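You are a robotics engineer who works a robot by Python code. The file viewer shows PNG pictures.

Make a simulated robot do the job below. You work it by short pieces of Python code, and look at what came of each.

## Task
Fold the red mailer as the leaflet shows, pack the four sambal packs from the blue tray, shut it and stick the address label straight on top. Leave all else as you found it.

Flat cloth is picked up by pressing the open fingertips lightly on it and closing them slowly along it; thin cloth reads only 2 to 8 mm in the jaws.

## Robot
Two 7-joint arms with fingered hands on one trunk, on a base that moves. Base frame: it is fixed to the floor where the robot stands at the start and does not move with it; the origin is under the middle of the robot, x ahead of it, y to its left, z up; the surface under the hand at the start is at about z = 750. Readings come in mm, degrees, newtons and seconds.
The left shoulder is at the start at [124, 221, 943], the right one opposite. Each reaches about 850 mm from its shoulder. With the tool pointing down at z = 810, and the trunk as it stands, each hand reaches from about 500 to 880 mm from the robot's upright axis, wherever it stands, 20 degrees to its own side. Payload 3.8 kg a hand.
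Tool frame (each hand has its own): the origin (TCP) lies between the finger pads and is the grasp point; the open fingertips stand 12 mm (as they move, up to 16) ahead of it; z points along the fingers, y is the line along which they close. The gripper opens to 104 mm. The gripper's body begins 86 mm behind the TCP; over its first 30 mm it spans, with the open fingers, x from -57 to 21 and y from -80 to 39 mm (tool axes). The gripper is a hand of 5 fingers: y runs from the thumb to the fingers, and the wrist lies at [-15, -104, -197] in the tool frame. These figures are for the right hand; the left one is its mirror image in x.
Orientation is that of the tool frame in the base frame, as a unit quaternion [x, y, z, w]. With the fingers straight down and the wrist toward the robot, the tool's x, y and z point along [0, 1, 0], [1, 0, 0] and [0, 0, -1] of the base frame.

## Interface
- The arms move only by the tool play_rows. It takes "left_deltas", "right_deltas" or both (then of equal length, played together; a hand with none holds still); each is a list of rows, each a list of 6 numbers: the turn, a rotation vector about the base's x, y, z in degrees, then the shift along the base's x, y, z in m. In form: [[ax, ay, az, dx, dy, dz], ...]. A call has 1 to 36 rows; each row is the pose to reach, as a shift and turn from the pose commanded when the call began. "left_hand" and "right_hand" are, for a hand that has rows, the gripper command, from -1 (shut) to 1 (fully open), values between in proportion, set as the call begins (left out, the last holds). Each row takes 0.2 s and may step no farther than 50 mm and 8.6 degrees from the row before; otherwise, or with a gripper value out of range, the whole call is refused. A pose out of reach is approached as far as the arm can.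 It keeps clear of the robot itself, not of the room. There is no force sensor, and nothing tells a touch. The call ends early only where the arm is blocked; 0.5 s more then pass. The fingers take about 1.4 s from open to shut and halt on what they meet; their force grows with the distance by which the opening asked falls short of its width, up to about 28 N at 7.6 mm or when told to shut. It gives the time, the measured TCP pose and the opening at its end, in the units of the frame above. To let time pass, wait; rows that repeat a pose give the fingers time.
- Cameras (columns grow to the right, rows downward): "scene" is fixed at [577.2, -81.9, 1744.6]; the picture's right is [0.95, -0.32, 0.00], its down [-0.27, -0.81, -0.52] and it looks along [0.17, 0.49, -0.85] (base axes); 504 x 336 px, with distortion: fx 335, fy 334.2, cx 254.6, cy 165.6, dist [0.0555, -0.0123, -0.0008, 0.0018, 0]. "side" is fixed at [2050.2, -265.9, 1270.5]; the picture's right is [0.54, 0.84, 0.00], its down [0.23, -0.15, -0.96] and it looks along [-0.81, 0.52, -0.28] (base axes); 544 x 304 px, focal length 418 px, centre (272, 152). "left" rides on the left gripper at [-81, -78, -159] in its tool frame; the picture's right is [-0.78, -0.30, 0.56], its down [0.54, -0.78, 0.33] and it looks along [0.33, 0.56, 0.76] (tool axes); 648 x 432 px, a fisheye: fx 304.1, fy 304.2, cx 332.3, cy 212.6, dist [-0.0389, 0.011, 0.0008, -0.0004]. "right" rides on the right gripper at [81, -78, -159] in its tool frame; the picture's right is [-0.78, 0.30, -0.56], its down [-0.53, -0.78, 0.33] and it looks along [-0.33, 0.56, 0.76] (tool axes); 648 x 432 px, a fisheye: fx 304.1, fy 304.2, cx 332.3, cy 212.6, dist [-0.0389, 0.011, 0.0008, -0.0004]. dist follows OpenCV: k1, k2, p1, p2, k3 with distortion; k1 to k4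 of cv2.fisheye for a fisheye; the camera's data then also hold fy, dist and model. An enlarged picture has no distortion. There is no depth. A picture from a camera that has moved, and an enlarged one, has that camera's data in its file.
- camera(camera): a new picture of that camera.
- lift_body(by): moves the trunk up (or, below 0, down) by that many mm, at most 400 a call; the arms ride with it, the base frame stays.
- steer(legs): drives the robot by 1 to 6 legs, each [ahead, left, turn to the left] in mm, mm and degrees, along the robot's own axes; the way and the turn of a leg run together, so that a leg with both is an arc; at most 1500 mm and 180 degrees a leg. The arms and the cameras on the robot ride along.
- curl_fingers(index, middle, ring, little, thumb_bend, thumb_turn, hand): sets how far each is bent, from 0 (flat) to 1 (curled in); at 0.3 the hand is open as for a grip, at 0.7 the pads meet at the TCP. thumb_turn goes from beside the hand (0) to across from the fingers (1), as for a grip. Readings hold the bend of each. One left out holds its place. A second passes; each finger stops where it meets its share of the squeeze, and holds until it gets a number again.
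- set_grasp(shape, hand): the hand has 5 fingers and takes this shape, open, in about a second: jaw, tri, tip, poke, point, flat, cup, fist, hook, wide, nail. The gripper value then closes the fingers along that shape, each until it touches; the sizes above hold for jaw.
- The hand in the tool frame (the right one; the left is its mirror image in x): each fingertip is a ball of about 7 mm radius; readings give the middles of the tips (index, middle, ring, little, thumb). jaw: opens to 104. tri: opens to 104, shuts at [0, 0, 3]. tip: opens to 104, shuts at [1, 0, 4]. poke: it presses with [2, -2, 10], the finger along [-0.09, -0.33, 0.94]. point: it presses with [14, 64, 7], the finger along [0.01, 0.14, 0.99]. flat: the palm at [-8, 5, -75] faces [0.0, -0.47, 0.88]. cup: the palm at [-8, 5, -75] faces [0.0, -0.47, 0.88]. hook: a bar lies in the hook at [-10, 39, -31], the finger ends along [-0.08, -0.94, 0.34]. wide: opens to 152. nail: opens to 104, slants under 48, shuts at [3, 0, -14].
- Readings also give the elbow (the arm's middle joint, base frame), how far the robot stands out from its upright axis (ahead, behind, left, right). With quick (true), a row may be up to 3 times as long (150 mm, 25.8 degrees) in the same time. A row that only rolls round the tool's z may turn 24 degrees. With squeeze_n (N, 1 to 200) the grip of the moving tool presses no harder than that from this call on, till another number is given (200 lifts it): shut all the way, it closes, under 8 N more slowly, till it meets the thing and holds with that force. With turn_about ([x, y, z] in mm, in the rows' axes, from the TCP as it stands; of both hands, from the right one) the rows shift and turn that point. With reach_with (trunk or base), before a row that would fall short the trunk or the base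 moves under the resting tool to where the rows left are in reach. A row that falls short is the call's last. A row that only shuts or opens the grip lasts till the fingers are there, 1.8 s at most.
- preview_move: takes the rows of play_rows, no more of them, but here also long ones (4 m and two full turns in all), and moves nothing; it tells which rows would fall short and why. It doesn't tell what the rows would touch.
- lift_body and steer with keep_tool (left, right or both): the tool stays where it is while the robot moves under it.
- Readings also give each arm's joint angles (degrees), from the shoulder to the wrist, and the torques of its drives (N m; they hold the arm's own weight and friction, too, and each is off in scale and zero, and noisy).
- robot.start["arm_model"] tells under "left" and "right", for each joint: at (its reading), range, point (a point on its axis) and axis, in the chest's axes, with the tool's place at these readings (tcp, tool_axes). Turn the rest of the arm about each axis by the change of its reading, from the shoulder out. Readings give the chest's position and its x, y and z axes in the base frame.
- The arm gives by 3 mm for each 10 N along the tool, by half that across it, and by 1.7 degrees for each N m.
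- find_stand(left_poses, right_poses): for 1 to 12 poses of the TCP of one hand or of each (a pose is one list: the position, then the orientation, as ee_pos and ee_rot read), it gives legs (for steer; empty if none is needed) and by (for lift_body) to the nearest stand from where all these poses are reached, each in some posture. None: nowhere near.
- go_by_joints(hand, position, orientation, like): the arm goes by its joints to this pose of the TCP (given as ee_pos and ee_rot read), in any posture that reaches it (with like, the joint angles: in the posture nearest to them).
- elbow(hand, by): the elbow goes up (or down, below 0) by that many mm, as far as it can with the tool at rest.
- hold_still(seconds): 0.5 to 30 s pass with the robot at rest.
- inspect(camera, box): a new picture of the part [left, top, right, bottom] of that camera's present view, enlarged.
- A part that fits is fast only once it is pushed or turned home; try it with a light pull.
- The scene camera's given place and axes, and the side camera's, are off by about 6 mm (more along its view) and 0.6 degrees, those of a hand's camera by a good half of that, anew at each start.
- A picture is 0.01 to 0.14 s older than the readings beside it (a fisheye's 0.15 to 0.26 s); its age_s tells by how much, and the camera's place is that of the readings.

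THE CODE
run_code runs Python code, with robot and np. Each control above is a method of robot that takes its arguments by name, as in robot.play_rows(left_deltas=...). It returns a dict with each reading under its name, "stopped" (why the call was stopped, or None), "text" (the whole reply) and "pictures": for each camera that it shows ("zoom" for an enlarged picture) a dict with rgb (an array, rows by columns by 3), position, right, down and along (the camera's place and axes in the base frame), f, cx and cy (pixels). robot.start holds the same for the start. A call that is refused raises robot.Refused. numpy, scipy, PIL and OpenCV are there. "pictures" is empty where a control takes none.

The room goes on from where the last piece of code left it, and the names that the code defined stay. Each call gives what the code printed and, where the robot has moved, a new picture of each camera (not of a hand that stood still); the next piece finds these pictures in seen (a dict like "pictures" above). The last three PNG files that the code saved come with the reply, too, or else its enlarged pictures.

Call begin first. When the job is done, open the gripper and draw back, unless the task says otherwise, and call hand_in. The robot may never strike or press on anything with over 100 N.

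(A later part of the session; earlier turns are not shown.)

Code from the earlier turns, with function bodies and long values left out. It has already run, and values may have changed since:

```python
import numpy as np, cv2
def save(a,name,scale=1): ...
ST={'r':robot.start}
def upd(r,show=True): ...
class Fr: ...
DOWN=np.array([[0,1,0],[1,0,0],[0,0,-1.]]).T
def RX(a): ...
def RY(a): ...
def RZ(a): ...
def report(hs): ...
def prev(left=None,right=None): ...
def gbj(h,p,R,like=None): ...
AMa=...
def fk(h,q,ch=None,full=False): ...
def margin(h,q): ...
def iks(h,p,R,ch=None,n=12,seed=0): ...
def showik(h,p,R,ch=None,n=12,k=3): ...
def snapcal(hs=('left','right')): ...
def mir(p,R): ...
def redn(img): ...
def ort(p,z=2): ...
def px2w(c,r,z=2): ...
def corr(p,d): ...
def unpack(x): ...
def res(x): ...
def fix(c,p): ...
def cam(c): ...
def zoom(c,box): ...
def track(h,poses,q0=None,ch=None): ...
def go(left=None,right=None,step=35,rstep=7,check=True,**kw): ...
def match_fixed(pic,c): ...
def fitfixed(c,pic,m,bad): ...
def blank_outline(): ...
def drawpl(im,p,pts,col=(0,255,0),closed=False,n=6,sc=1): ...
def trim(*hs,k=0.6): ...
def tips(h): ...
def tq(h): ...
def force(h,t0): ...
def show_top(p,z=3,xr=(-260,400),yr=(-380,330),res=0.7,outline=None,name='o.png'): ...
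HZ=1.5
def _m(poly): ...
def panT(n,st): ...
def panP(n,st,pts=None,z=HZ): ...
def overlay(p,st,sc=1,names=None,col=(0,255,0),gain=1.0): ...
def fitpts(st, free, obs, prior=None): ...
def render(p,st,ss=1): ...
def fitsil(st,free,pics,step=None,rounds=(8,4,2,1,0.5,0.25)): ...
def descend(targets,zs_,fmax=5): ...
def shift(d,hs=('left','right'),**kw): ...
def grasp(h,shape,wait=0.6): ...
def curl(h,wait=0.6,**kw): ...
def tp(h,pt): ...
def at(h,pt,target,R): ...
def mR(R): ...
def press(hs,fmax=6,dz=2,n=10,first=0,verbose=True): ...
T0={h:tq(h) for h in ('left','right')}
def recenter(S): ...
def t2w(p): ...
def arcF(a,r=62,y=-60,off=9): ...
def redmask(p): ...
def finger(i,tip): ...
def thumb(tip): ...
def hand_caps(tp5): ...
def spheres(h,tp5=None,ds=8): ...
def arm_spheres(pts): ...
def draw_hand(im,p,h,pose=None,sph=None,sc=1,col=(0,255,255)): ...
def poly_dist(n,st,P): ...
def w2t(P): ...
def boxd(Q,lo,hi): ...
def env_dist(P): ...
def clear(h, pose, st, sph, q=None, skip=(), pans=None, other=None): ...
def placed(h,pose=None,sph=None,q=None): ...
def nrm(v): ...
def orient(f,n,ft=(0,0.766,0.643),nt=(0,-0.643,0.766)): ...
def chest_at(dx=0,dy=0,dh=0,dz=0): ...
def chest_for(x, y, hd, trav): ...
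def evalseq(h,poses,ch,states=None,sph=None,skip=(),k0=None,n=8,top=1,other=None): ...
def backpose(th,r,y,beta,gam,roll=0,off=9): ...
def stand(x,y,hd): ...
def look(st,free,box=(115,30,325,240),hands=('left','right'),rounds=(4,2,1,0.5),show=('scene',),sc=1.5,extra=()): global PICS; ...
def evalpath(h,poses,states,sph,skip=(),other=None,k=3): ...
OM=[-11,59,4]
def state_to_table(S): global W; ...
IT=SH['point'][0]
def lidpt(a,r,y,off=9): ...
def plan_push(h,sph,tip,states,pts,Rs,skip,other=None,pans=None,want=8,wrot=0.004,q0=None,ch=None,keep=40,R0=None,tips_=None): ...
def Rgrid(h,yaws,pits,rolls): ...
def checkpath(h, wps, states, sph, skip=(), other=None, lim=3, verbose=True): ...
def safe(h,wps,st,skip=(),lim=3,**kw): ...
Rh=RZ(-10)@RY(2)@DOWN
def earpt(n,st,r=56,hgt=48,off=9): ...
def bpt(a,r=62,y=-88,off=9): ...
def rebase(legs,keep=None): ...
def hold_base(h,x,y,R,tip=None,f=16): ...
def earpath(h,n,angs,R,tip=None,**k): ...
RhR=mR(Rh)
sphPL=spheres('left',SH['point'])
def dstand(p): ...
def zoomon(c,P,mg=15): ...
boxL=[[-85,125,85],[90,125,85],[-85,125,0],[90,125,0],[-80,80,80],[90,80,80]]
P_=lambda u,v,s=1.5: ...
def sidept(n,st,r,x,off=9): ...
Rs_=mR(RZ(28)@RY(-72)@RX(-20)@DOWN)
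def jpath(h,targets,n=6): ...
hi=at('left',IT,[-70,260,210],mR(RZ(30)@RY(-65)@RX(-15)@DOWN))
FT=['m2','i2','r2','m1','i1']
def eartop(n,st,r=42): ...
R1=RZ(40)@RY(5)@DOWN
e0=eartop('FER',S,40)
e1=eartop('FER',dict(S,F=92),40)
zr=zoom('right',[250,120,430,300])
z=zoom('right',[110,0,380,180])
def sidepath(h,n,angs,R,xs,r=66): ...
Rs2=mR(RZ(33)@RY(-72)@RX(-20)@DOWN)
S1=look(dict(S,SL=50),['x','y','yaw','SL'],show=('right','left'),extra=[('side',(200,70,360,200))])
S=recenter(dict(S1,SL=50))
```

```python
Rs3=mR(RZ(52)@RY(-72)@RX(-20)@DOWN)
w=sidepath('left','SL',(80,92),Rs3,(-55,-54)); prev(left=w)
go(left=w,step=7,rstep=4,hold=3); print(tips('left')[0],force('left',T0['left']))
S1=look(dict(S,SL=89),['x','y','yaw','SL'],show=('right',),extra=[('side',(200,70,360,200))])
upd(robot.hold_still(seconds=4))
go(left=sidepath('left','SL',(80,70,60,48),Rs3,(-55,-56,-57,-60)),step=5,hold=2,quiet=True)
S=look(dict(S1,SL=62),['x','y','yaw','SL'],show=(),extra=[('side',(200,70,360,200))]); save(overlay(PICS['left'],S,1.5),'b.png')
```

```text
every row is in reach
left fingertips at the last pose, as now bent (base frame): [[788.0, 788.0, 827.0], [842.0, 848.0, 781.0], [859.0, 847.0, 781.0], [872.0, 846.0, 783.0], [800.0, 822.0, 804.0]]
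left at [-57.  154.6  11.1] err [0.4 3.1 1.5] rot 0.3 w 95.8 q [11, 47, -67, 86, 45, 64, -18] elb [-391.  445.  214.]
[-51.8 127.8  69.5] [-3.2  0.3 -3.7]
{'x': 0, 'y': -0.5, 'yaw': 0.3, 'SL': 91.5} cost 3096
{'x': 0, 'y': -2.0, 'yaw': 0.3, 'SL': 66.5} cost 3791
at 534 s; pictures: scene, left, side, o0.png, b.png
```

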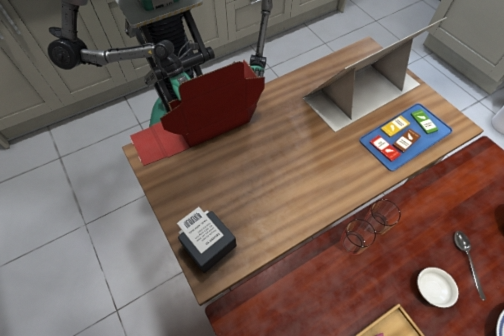

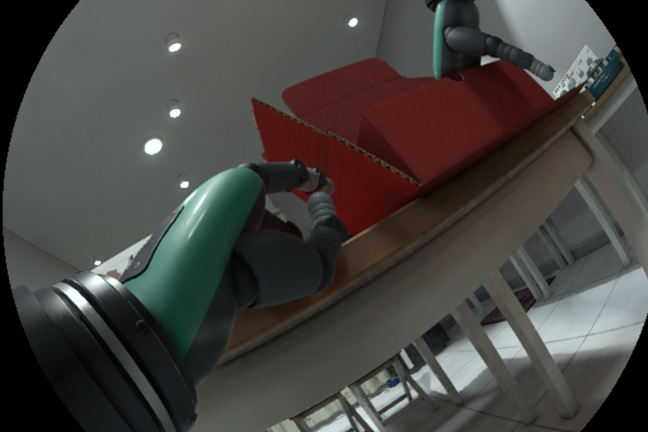

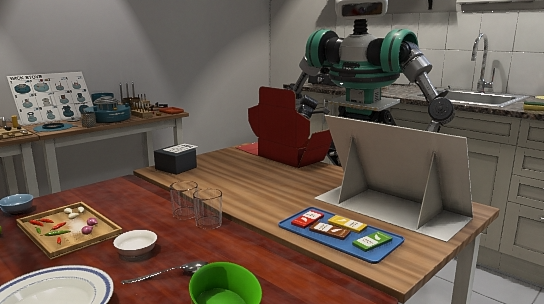

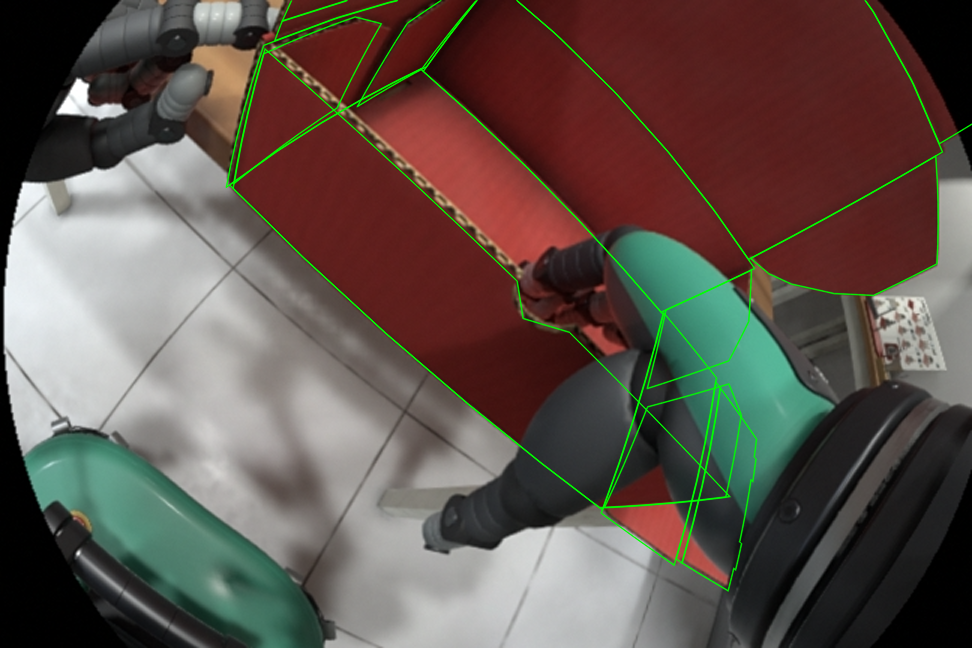

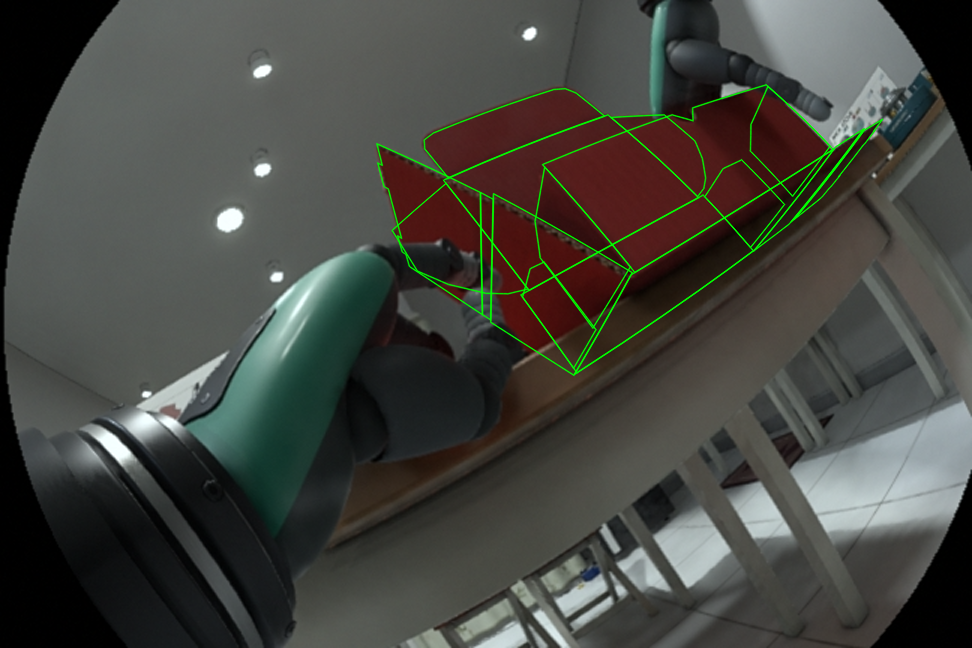

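```python
S=recenter(dict(S,y=-0.5))
safe('left',[at('left',IT,[-95,200,50],Rs3),at('left',IT,[-105,250,130],mR(RZ(40)@RY(-68)@RX(-18)@DOWN)),hi],S,step=25,quiet=True)
ps=at('left',IT,[-40,270,250],mR(RZ(50)@RY(0)@DOWN))
w=jpath('left',[(ps,[35,86,-29,120,109,-61,-36])],8); print(min(clear('left',p_,S,sphPL,other=placed('right'))[0] for p_ in w))
gbj('left',*ps,like=[35,86,-29,120,109,-61,-36]); trim('left')
safe('right',[at('right',OM,[-15,-28,60],RhR),at('right',OM,[-10,-45,120],RZ(20)@RY(3)@DOWN),at('right',OM,[-10,-200,170],RZ(50)@DOWN)],S,skip=[(FT,['base','table'])],step=25,quiet=True); trim('right')
rebase([[-20,-65,0]],'both')
grasp('left','jaw',0); grasp('right','point',1.4); report(['left','right'])
```

```text
left path [(20.4, 'r0', 'table'), (52.5, 'i2', 'SL'), (65.6, 'i2', 'IL')] q [ -5.  88. -56. 127.  80.  70. -37.]
target q [ 42. 101. -37. 126. 114. -51. -29.] 0.0
(54.3, 'i2', 'IL')
left at [-69.6 326.9 249.4] err [-0.4 -0.2  0.3] rot 0.1 w 0.0 q [33, 104, -29, 127, 118, -48, -31] elb [-426.  538.  491.]
right path [(16.2, 't0', 'F'), (44.4, 't2', 'F'), (60.7, 'r2', 'BER')] q [ 36. 101. -45. 129. 103. -38. -24.]
robot at [-459.4  -32.8] hd 2.2
left jaw [[-6.4, 58.8, 2.5], [11.7, 55.9, 4.8], [26.9, 50.7, 2.2], [44.0, 46.8, -14.0], [-0.6, -55.4, 2.8]] [0.31, 0.33, 0.37, 0.41, 0.34, 0.97]
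right point [[12.7, 58.5, 2.6], [-9.5, -7.3, -58.7], [-24.7, -9.4, -62.5], [-37.2, -9.2, -66.9], [17.5, 31.0, -27.0]] [0.29, 1.0, 1.0, 1.0, 0.99, 0.87]
left at [-67.7 328.3 248.9] err [ 0.1  0.4 -0.1] rot 0.1 w 96.5 q [36, 104, -34, 115, 125, -53, -45] elb [-442.  474.  488.]
right at [ -54.9 -234.8  176.2] err [0.1 0.4 0.1] rot 0.0 w 0.2 q [11, 75, -11, 131, 78, -59, -6] elb [-362. -531.  351.]
at 553 s; pictures: scene, right, left, side
```

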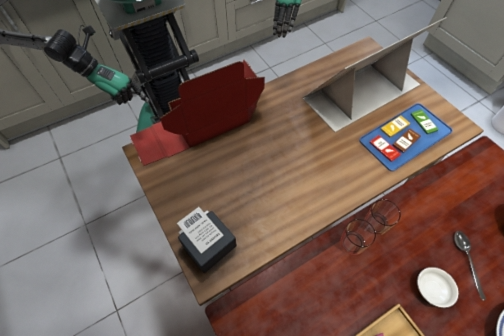

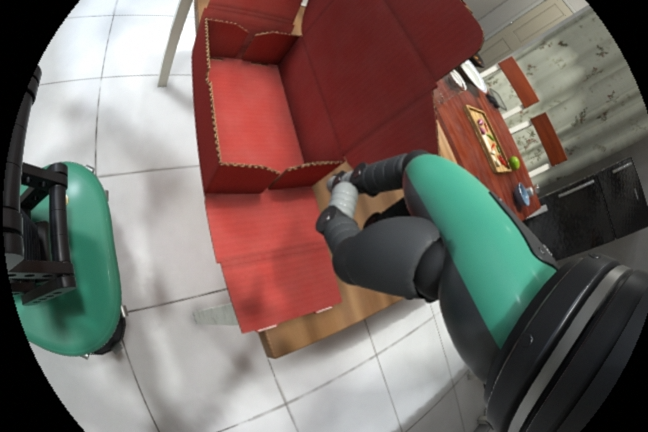

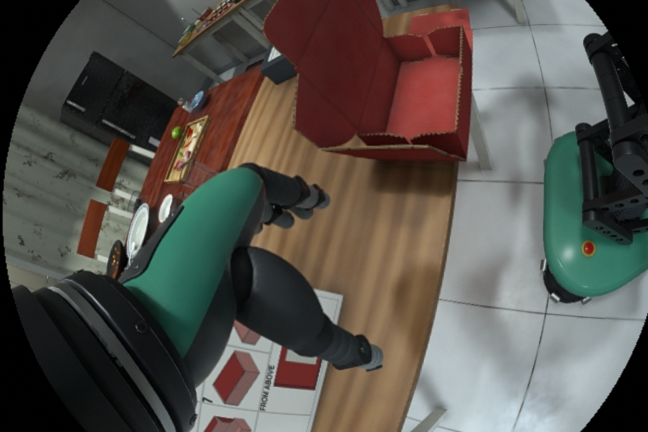

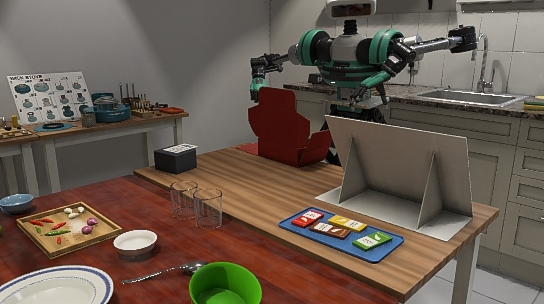

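```python
safe('left',[at('left',OM,[-10,120,230],RZ(-25)@RY(3)@DOWN),at('left',OM,[-10,30,140],Rh),at('left',OM,[-15,25,60],Rh)],S,step=25,quiet=True)
hold_base('left',-15,20,Rh)
S=look(S,['x','y','yaw','B','SL'],show=(),extra=[('side',(200,70,360,200))]); S=recenter(S)
boxR=[[x,-y,z_] for x,y,z_ in boxL]
zl=zoomon('left',boxR); zr=zoomon('right',boxR)
save(overlay(zl,S,1.5,gain=1.5),'a.png'); save(overlay(zr,S,1.5,gain=1.2),'b.png')
```

```text
left path [(75.7, 'm2', 'IL'), (74.3, 'l2', 'WL'), (43.5, 't1', 'F')] q [ 45.  42. -72. 126.  18. -81.  65.]
left cmd z 6.3 meas 15.2 tips z [12.5 11.3 14.6 34.6 14.6] f [-1.5 -0.2 16.5]
{'x': -0.5, 'y': 2, 'yaw': 0.3, 'B': 89.5, 'SL': 67.0} cost 3519
at 566 s; pictures: scene, left, side, a.png, b.png
```

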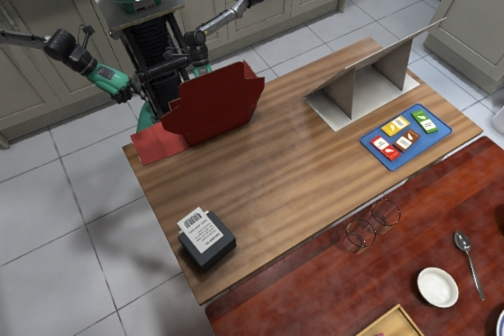

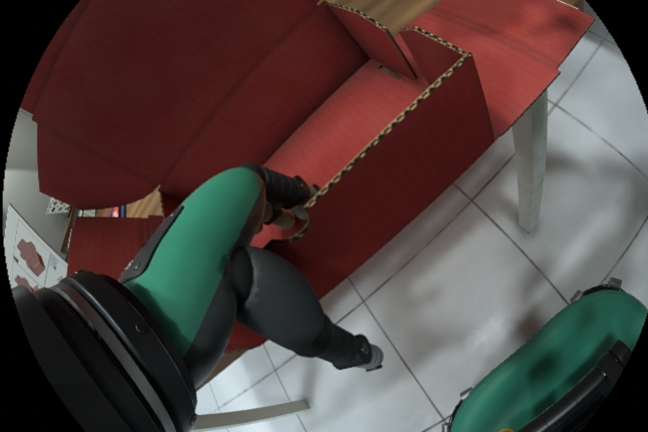

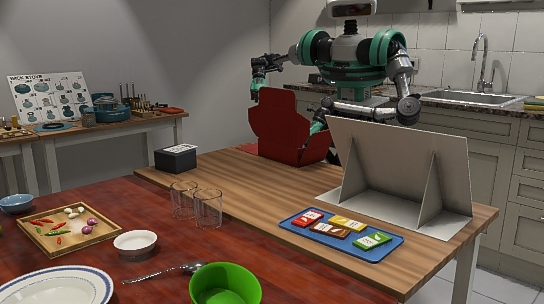

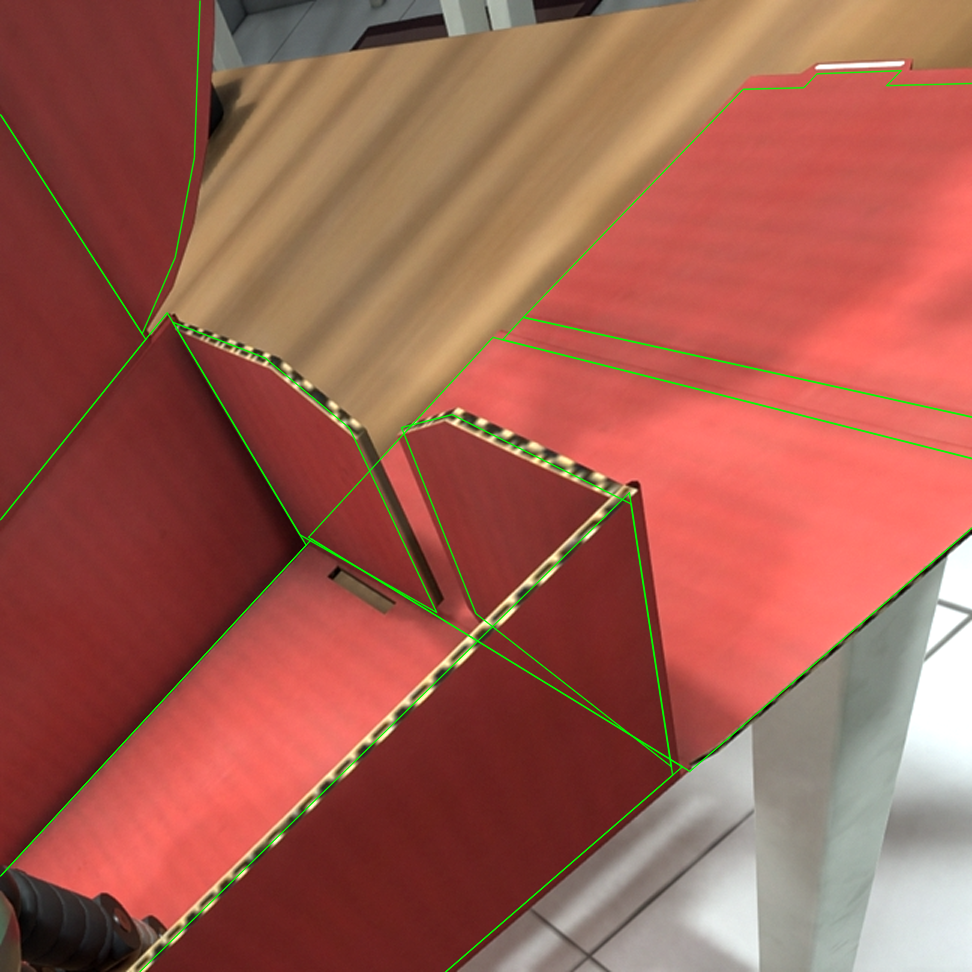

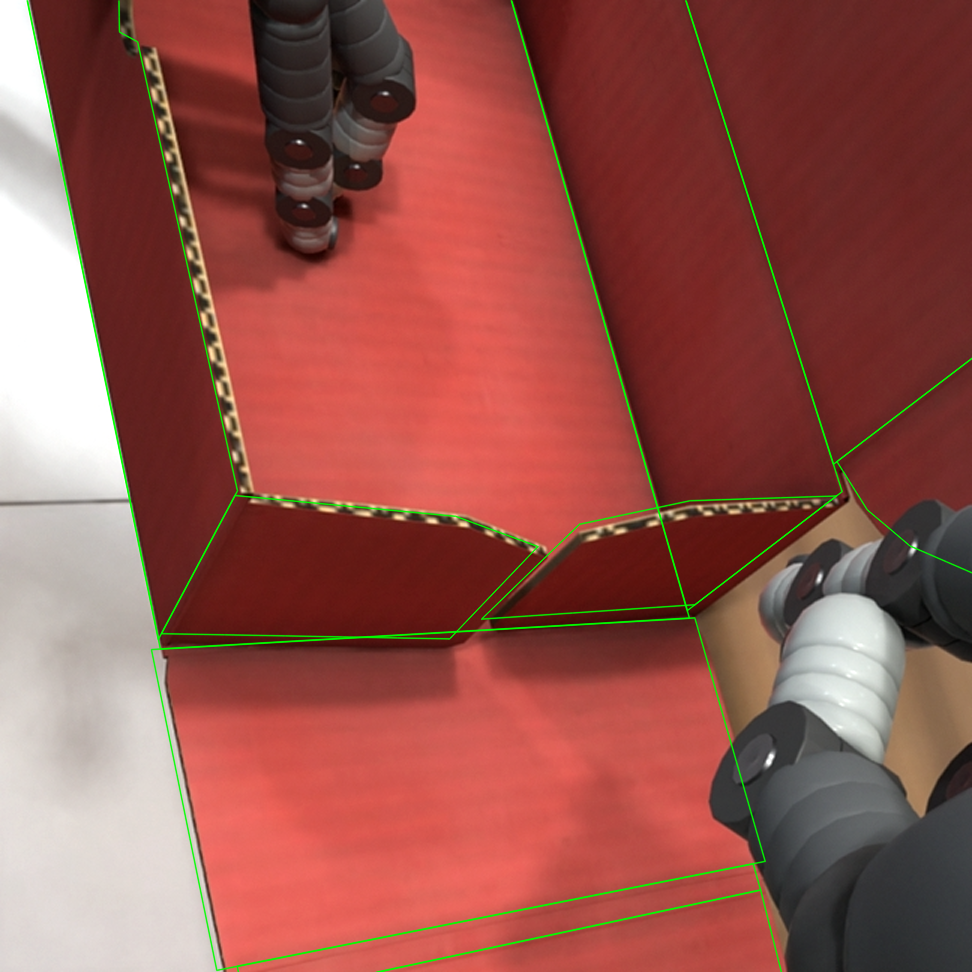

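```python
S['y']=-1; S=recenter(S)
IT=ST['r']['right_fingertips'][0]; sphP=spheres('right'); print(IT)
safe('right',[at('right',IT,[-30,-270,230],RZ(60)@DOWN)],S,step=30,quiet=True)
hiR=at('right',IT,[-70,-270,210],RZ(35)@RY(-65)@RX(-15)@DOWN)
w=jpath('right',[(hiR,[8,89,-69,127,79,70,-37])],8); print(min(clear('right',p_,S,sphP,other=placed('left'))[0] for p_ in w))
gbj('right',*hiR,like=[8,89,-69,127,79,70,-37]); trim('right')
RsR=RZ(38)@RY(-72)@RX(-20)@DOWN; RsR3=RZ(52)@RY(-72)@RX(-20)@DOWN
safe('right',[at('right',IT,[-100,-215,60],RsR),at('right',IT,[-100,-195,-16],RsR)],S,step=25,hold=1); trim('right'); T0['right']=tq('right')
w=sidepath('right','SR',(-6,3,12,22,35,50),RsR,(-62,-62,-61,-60,-59,-58))+sidepath('right','SR',(65,80,92),RsR3,(-56,-55,-54)); prev(right=w)
go(right=w[:6],step=7,hold=1); print(force('right',T0['right']))
S1=look(dict(S,SR=50),['x','y','yaw','SR'],show=('left',),extra=[('side',(200,70,360,200))])
```

```text
[12.7, 58.5, 2.6]
right path [(101.6, 'i2', 'WR')] q [ 34.  97. -31. 118. 118. -55. -42.]
target q [  6.  94. -68. 126.  78.  73. -30.] 0.0
(38.3, 'i2', 'WR')
right at [ -90.1 -294.7  158. ] err [-2.2  2.  -1.4] rot 0.3 w 0.2 q [-3, 94, -59, 126, 79, 73, -30] elb [-391. -549.  423.]
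right path [(52.8, 't1', 'IR'), (13.4, 'i2', 'SR')] q [ -9.  33. -45.  67.  37.  76. -16.]
right at [-111.7 -218.1  -69.2] err [0.9 0.7 0.3] rot 0.4 w 0.2 q [3, 40, -67, 67, 54, 84, -23] elb [-405. -421.  184.]
every row is in reach
right fingertips at the last pose, as now bent (base frame): [[540.0, 740.0, 827.0], [466.0, 777.0, 785.0], [452.0, 771.0, 786.0], [441.0, 765.0, 788.0], [517.0, 769.0, 809.0]]
right at [ -68.5 -192.7   -8.2] err [ 2.  -1.5 -0.9] rot 0.3 w 95.9 q [3, 46, -62, 85, 57, 72, -30] elb [-404. -444.  207.]
[-2.  -1.3 -4.1]
{'x': 1, 'y': -1, 'yaw': -0.3, 'SR': 50} cost 3880
at 582 s; pictures: scene, right, left, side, o0.png
```

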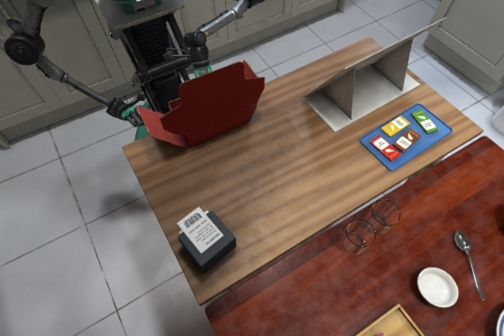

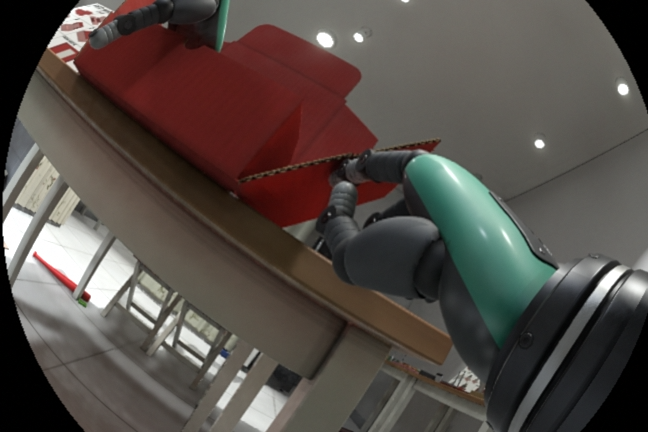

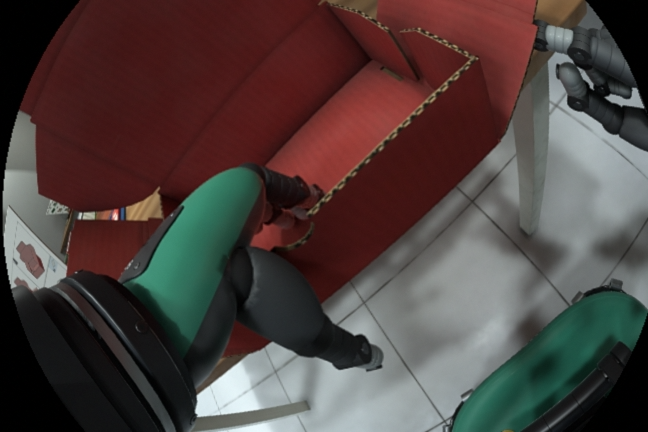

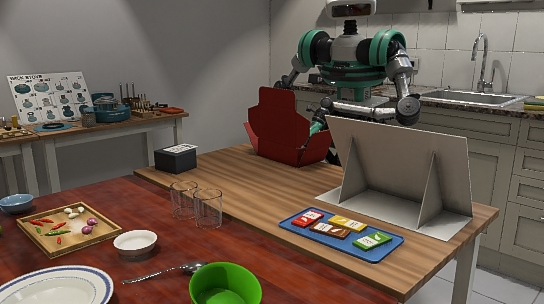

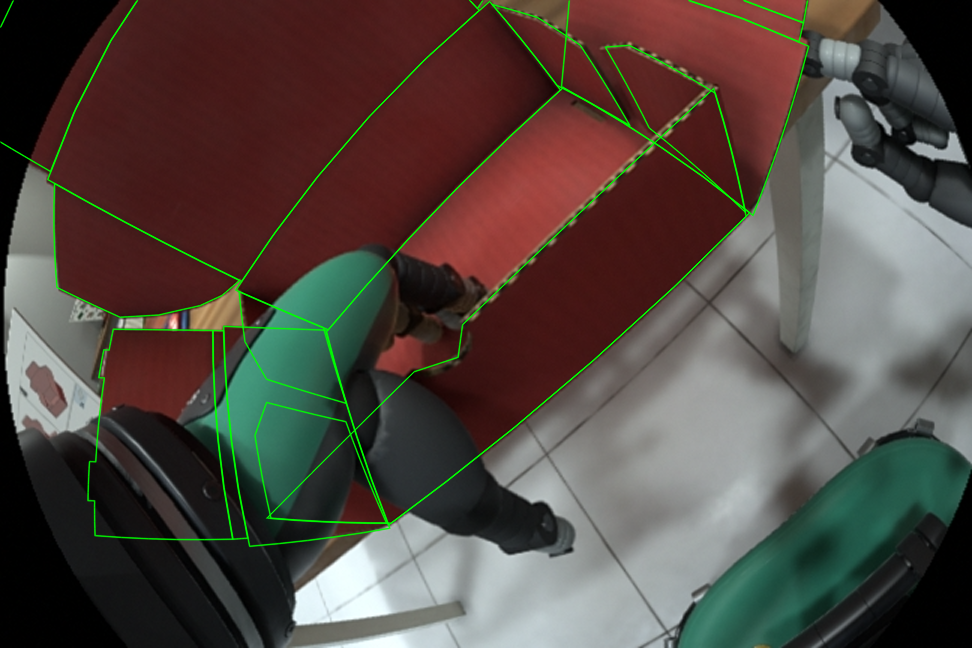

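```python
go(right=w[6:],step=7,rstep=4,hold=3); print(force('right',T0['right']))
S1=look(dict(S,SR=90),['x','y','yaw','SR'],show=('left',),extra=[('side',(200,70,360,200))])
upd(robot.hold_still(seconds=4))
go(right=sidepath('right','SR',(80,70,60,48),RsR3,(-55,-56,-57,-60)),step=5,hold=2,quiet=True)
S=look(dict(S1,SR=66),['x','y','yaw','SR'],show=(),extra=[('side',(200,70,360,200))]); save(overlay(PICS['left'],S,1.5),'b.png')
```

```text
right at [ -60.7 -153.1   14.4] err [-0.3 -2.3  0.2] rot 0.3 w 0.0 q [11, 49, -67, 87, 50, 66, -20] elb [-376. -456.  218.]
[-1.1  0.9 -3.3]
{'x': 1, 'y': 0.5, 'yaw': -0.6, 'SR': 89} cost 3648
{'x': 0.5, 'y': 0.0, 'yaw': -0.4, 'SR': 66.5} cost 4289
at 597 s; pictures: scene, right, side, o0.png, b.png
```

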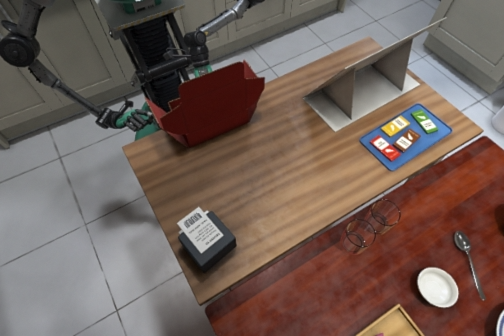

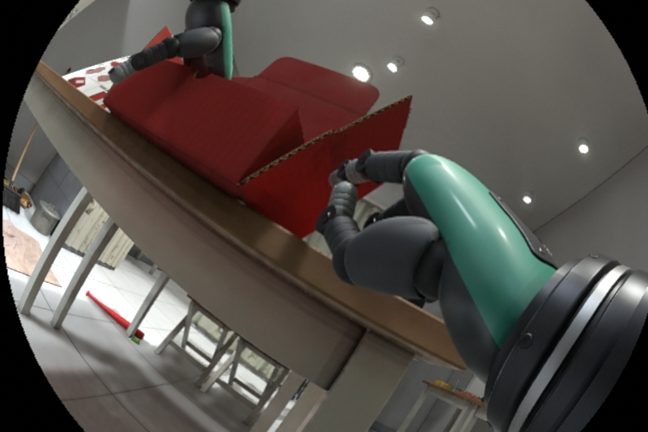

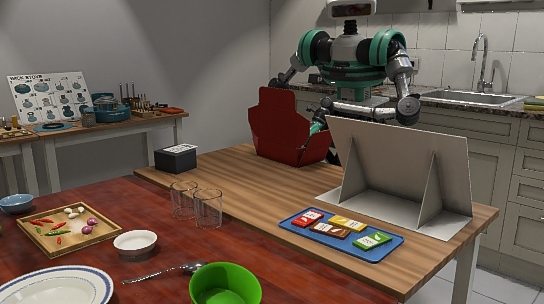

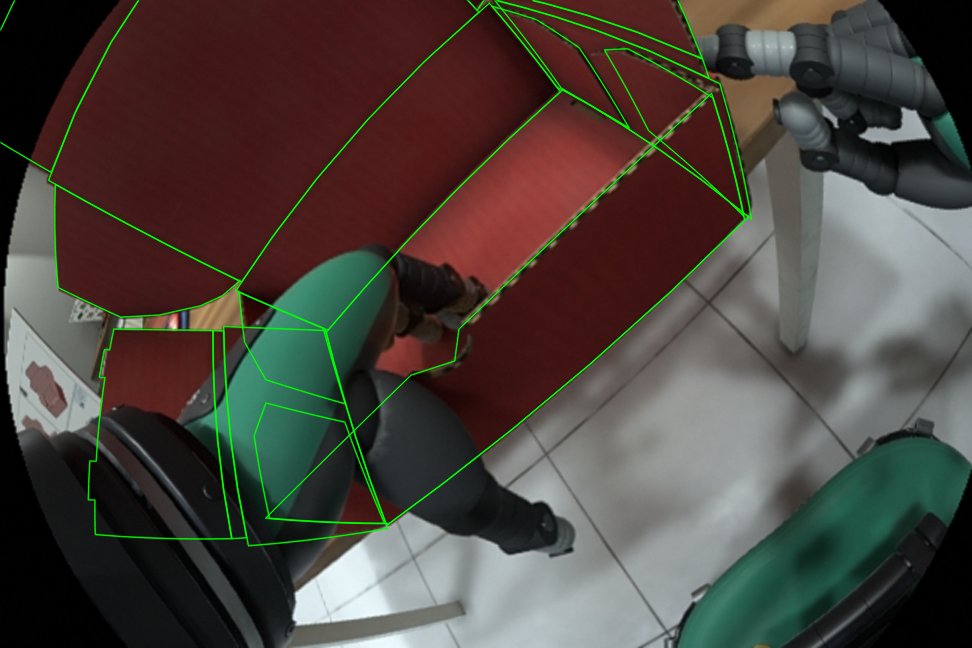

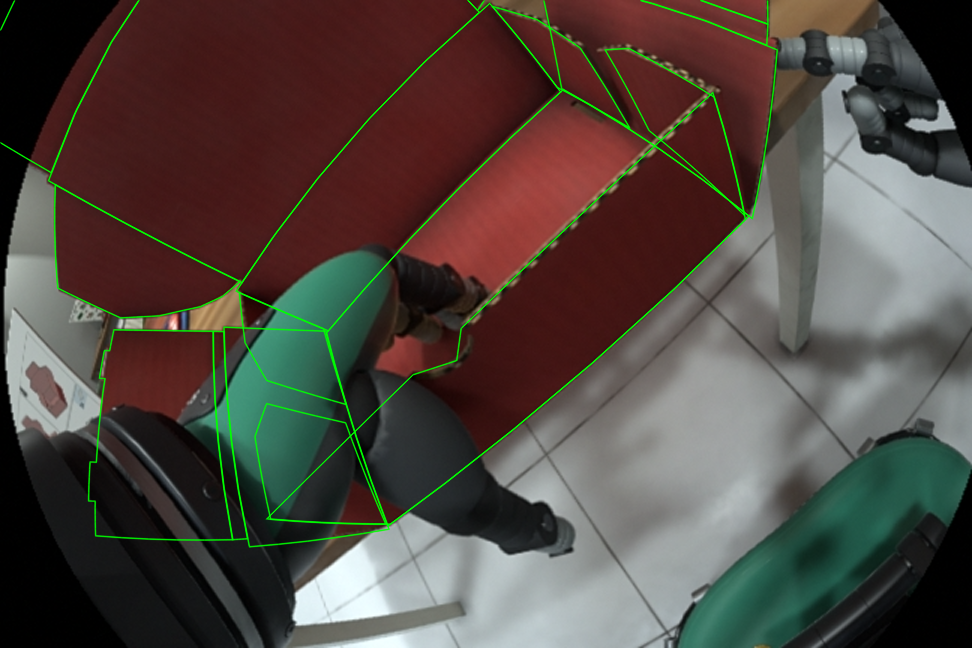

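```python
import os,inspect
import types
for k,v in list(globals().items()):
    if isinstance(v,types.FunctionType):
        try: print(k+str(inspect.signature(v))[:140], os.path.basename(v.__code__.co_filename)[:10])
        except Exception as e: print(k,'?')
print(S)
```

```text
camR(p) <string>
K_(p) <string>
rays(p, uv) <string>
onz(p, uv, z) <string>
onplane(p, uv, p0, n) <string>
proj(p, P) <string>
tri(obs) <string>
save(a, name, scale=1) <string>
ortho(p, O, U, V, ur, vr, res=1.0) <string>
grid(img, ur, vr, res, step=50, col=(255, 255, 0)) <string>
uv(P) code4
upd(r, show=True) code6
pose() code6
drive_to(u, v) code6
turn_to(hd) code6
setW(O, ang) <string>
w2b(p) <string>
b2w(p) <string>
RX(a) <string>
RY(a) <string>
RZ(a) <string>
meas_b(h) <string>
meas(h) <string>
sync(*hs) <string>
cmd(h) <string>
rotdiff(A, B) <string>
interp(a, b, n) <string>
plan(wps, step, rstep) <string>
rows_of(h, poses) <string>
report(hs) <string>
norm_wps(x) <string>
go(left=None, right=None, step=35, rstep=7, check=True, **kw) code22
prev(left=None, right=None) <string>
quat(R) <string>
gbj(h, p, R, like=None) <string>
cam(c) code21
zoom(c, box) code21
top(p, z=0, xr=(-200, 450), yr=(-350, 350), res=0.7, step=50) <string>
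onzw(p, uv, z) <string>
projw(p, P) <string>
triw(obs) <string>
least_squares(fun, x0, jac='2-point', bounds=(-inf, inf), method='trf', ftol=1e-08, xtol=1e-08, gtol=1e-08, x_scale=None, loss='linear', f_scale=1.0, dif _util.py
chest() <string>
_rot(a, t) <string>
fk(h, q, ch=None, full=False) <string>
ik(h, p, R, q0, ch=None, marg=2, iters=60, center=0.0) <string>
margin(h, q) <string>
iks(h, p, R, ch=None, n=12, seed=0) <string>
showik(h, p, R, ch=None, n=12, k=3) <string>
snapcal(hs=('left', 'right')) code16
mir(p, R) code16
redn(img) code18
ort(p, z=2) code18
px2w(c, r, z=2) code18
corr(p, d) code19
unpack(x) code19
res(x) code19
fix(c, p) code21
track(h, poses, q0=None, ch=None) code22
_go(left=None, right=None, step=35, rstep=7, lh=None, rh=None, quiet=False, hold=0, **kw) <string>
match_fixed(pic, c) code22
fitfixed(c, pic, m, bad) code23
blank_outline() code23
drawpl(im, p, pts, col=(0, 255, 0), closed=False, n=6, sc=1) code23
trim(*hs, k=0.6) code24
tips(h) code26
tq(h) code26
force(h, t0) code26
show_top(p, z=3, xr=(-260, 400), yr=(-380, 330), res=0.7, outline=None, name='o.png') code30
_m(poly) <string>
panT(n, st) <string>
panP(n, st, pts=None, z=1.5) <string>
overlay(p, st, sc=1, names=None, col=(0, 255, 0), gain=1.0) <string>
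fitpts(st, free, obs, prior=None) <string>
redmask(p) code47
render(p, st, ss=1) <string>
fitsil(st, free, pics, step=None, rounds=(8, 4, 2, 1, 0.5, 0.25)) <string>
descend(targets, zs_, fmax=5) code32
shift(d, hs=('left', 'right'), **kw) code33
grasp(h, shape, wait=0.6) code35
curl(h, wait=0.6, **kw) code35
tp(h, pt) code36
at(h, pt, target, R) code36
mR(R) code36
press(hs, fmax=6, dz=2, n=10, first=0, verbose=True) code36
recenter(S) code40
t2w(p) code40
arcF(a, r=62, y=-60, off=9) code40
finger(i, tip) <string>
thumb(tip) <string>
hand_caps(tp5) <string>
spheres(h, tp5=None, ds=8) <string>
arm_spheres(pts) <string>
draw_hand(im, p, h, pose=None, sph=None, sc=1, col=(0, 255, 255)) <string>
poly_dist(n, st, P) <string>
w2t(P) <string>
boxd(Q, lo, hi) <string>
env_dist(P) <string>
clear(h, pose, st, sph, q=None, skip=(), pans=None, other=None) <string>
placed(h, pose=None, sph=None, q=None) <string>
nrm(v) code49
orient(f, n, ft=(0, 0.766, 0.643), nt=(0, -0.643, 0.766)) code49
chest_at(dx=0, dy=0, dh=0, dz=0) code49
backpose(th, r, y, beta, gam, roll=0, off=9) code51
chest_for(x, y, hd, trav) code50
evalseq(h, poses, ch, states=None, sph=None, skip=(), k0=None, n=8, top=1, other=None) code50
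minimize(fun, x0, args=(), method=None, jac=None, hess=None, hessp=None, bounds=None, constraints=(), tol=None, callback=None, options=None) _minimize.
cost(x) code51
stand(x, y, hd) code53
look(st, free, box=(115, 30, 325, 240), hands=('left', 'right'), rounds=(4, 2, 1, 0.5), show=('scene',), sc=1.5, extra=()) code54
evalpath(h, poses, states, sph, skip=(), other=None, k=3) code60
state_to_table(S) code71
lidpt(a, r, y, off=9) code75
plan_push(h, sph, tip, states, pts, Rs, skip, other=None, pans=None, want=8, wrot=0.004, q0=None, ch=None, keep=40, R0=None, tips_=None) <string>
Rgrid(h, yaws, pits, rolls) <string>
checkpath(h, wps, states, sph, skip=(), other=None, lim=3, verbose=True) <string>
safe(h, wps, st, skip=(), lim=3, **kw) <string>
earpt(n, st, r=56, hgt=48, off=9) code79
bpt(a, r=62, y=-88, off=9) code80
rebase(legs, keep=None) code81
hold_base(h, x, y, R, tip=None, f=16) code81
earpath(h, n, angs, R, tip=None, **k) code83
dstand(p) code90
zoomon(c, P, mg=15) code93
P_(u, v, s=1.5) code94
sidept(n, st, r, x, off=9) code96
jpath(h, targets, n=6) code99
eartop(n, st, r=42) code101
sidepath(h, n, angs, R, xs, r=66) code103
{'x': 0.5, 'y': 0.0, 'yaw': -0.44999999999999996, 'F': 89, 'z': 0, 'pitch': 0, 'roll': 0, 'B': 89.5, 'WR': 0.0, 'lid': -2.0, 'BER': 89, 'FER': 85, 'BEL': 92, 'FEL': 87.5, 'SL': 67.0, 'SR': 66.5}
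at 597 s; pictures: none, as the robot has not moved
```

```python
a=zoom('scene',(115,30,325,240)); save(overlay(a,S,1.5),'a.png')
b=zoom('side',(200,70,360,200)); save(overlay(b,S,1.5),'b.png')
c=cam('left'); d=cam('right'); save(np.hstack([c['rgb'],d['rgb']]),'c.png')
report(['left','right'])
```

```text
left at [-70.6  18.1  15.5] err [ 3.2 -0.1  9.2] rot 2.3 w 96.7 q [31, 37, -66, 120, 6, -75, 60] elb [-314.  348.  208.]
right at [ -65.  -196.8   -9.5] err [ 1.4 -1.8 -0.5] rot 0.3 w 0.0 q [10, 50, -67, 80, 48, 71, -14] elb [-381. -460.  222.]
at 599 s; pictures: a.png, b.png, c.png
```

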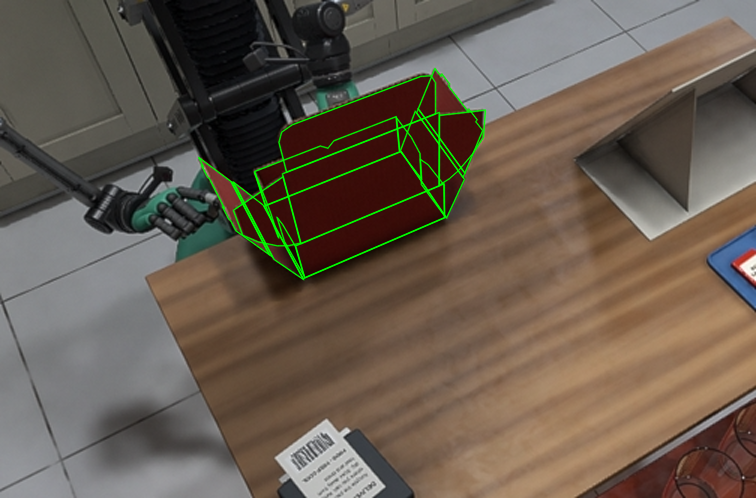

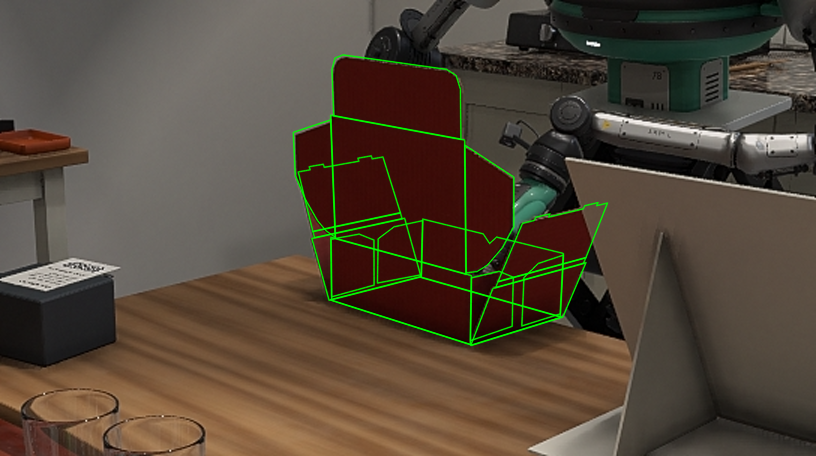

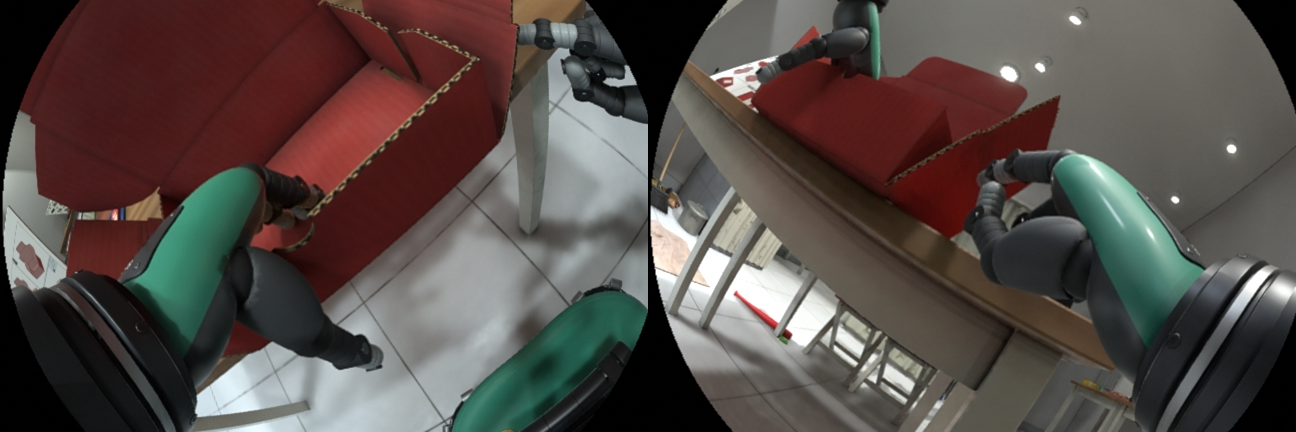

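```python
print(AMa['right']['rng']); print('hiR',hiR)
wps=[at('right',IT,[-95,-200,50],RsR3),at('right',IT,[-105,-250,130],RsR3),hiR]
print(checkpath('right',wps,S,spheres('right'),other=placed('left')))
```

```text
[[ -66.  170.]
 [ -23.  147.]
 [-147.  147.]
 [   2.  144.]
 [-164.  164.]
 [-115.  115.]
 [-172.  172.]]
hiR (array([ -87.9, -296.7,  159.4]), array([[-0.4,  0.3,  0.9],
       [ 0.9,  0.2,  0.3],
       [-0.1,  0.9, -0.4]]))
right path [(25.1, 'i2', 'SR'), (51.9, 'i2', 'IR'), (67.3, 'i2', 'IR')] q [ -3.  94. -59. 126.  78.  73. -31.]
25.1
at 599 s; pictures: none, as the robot has not moved
```

```python
go(right=wps)
def jawtips(d):
    # right-hand tip centres for a tip distance d (119 open .. 15 shut)
    t=(119-d)/104.; O=np.array([[6,59,3],[-11,59,4],[-28,60,0],[-43,57,-19],[0,-60,2.]]); C=np.array([[6,7,4],[-11,7,4],[-27,8,0],[-42,10,-12],[0,-8,3.]])
    return O+(C-O)*t
def gcmd(d): return float(np.clip(2*(d-15)/104-1,-1,1))
def rollst(n,phi,sw=90,st=None):
    s=dict(S if st is None else st); s['S'+n]=sw; s['P'+n]=phi/2; s['I'+n]=phi/2; return s
def inpt(n,st,rho,x,off=9):
    sg=1 if n=='L' else -1
    return panP('I'+n,st,[(x,sg*(204+rho))],z=HZ-off)[0]
for phi,sw in [(0,66),(0,90),(30,90),(60,90),(90,90),(120,90),(150,90),(180,90)]:
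    st=rollst('R',phi,sw); print(phi,sw,inpt('R',st,50,0),panP('IR',st,[(0,-204),(0,-283)]).round().tolist())
for pit in (-60,-45,-30,-15,0,15):
  for yaw in (60,75,90):
    R=RZ(yaw)@RY(pit)@DOWN
    p={-60:[0,-200,90],-45:[0,-160,110],-30:[-12,-100,70],-15:[-12,-96,55],0:[-12,-103,42],15:[-12,-114,38]}[pit]
    o=iks('right',np.array(p,float),R,n=8)
    print(pit,yaw,[(round(m),q.round().astype(int).tolist()) for m,q,_ in o[:2]])
```

```text
right at [ -86.6 -297.2  159.4] err [ 1.3 -0.6 -0. ] rot 0.4 w 0.0 q [0, 94, -62, 126, 79, 73, -30] elb [-390. -550.  423.]
0 66 [  -0.9 -181.5  122.1] [[-1.0, -153.0, 80.0], [-1.0, -185.0, 152.0]]
0 90 [  -0.5 -127.   137.5] [[-0.0, -118.0, 87.0], [-0.0, -118.0, 166.0]]
30 90 [ -0.3 -98.7 135. ] [[-0.0, -116.0, 87.0], [-0.0, -76.0, 156.0]]
60 90 [ -0.1 -75.2 119.2] [[-0.0, -114.0, 86.0], [0.0, -46.0, 126.0]]
90 90 [  0.  -62.3  94.2] [[-0.0, -112.0, 85.0], [0.0, -33.0, 85.0]]
120 90 [  0.  -63.3  66.3] [[-0.0, -111.0, 84.0], [0.0, -43.0, 44.0]]
150 90 [ -0.1 -77.5  42.8] [[-0.0, -110.0, 82.0], [-0.0, -71.0, 13.0]]
180 90 [  -0.3 -101.    29.5] [[-0.0, -110.0, 79.0], [-0.0, -110.0, 0.0]]
-60 60 [(54, [19, 63, -51, 90, 13, 50, 38]), (54, [45, 67, -85, 90, 33, 54, 25])]
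-60 75 [(49, [29, 56, -52, 77, -5, 66, 54]), (48, [50, 61, -85, 77, 15, 67, 42])]
-60 90 [(31, [40, 47, -57, 60, -15, 84, 62]), (16, [24, 23, -2, 60, 119, -99, -99])]
-45 60 [(38, [-3, 20, 5, 106, 96, -60, -75]), (38, [-3, 36, -5, 106, -69, 45, 101])]
-45 75 [(50, [11, 42, -15, 94, -56, 59, 93]), (50, [36, 63, -58, 94, -17, 45, 69])]
-45 90 [(53, [62, 58, -87, 80, -9, 62, 64]), (50, [43, 54, -59, 80, -27, 65, 74])]
-30 60 [(33, [2, 31, -15, 111, -104, 46, 127]), (33, [1, 29, -13, 111, 75, -48, -53])]
-30 75 [(43, [11, 29, -15, 101, 89, -61, -67]), (43, [17, 42, -29, 101, -79, 49, 112])]
-30 90 [(54, [53, 52, -73, 90, -41, 48, 87]), (53, [30, 41, -38, 90, -68, 62, 99])]
-15 60 [(33, [12, 34, -25, 111, 59, -54, -32]), (33, [39, 55, -61, 111, 67, -31, -15])]
-15 75 [(41, [19, 34, -27, 103, 75, -62, -50]), (41, [41, 52, -58, 103, 92, -41, -47])]
-15 90 [(50, [37, 42, -47, 94, -83, 60, 115]), (50, [69, 51, -90, 94, -55, 41, 105])]
0 60 [(36, [25, 36, -37, 108, 52, -65, -19]), (36, [67, 52, -89, 108, 66, -39, 1])]
0 75 [(42, [41, 44, -53, 102, 72, -59, -33]), (27, [34, 40, -45, 102, -112, 64, 145])]
0 90 [(48, [49, 43, -61, 96, 85, -62, -51]), (43, [45, 41, -55, 96, -98, 65, 129])]
15 60 [(42, [72, 45, -90, 102, 69, -56, 2]), (41, [43, 38, -55, 102, 55, -74, -9])]
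15 75 [(45, [54, 41, -67, 99, 67, -68, -22]), (18, [46, 37, -56, 99, -118, 74, 154])]
15 90 [(42, [53, 38, -64, 96, 72, -73, -40]), (32, [53, 38, -63, 96, -109, 73, 140])]
at 604 s; pictures: scene, right, side
```

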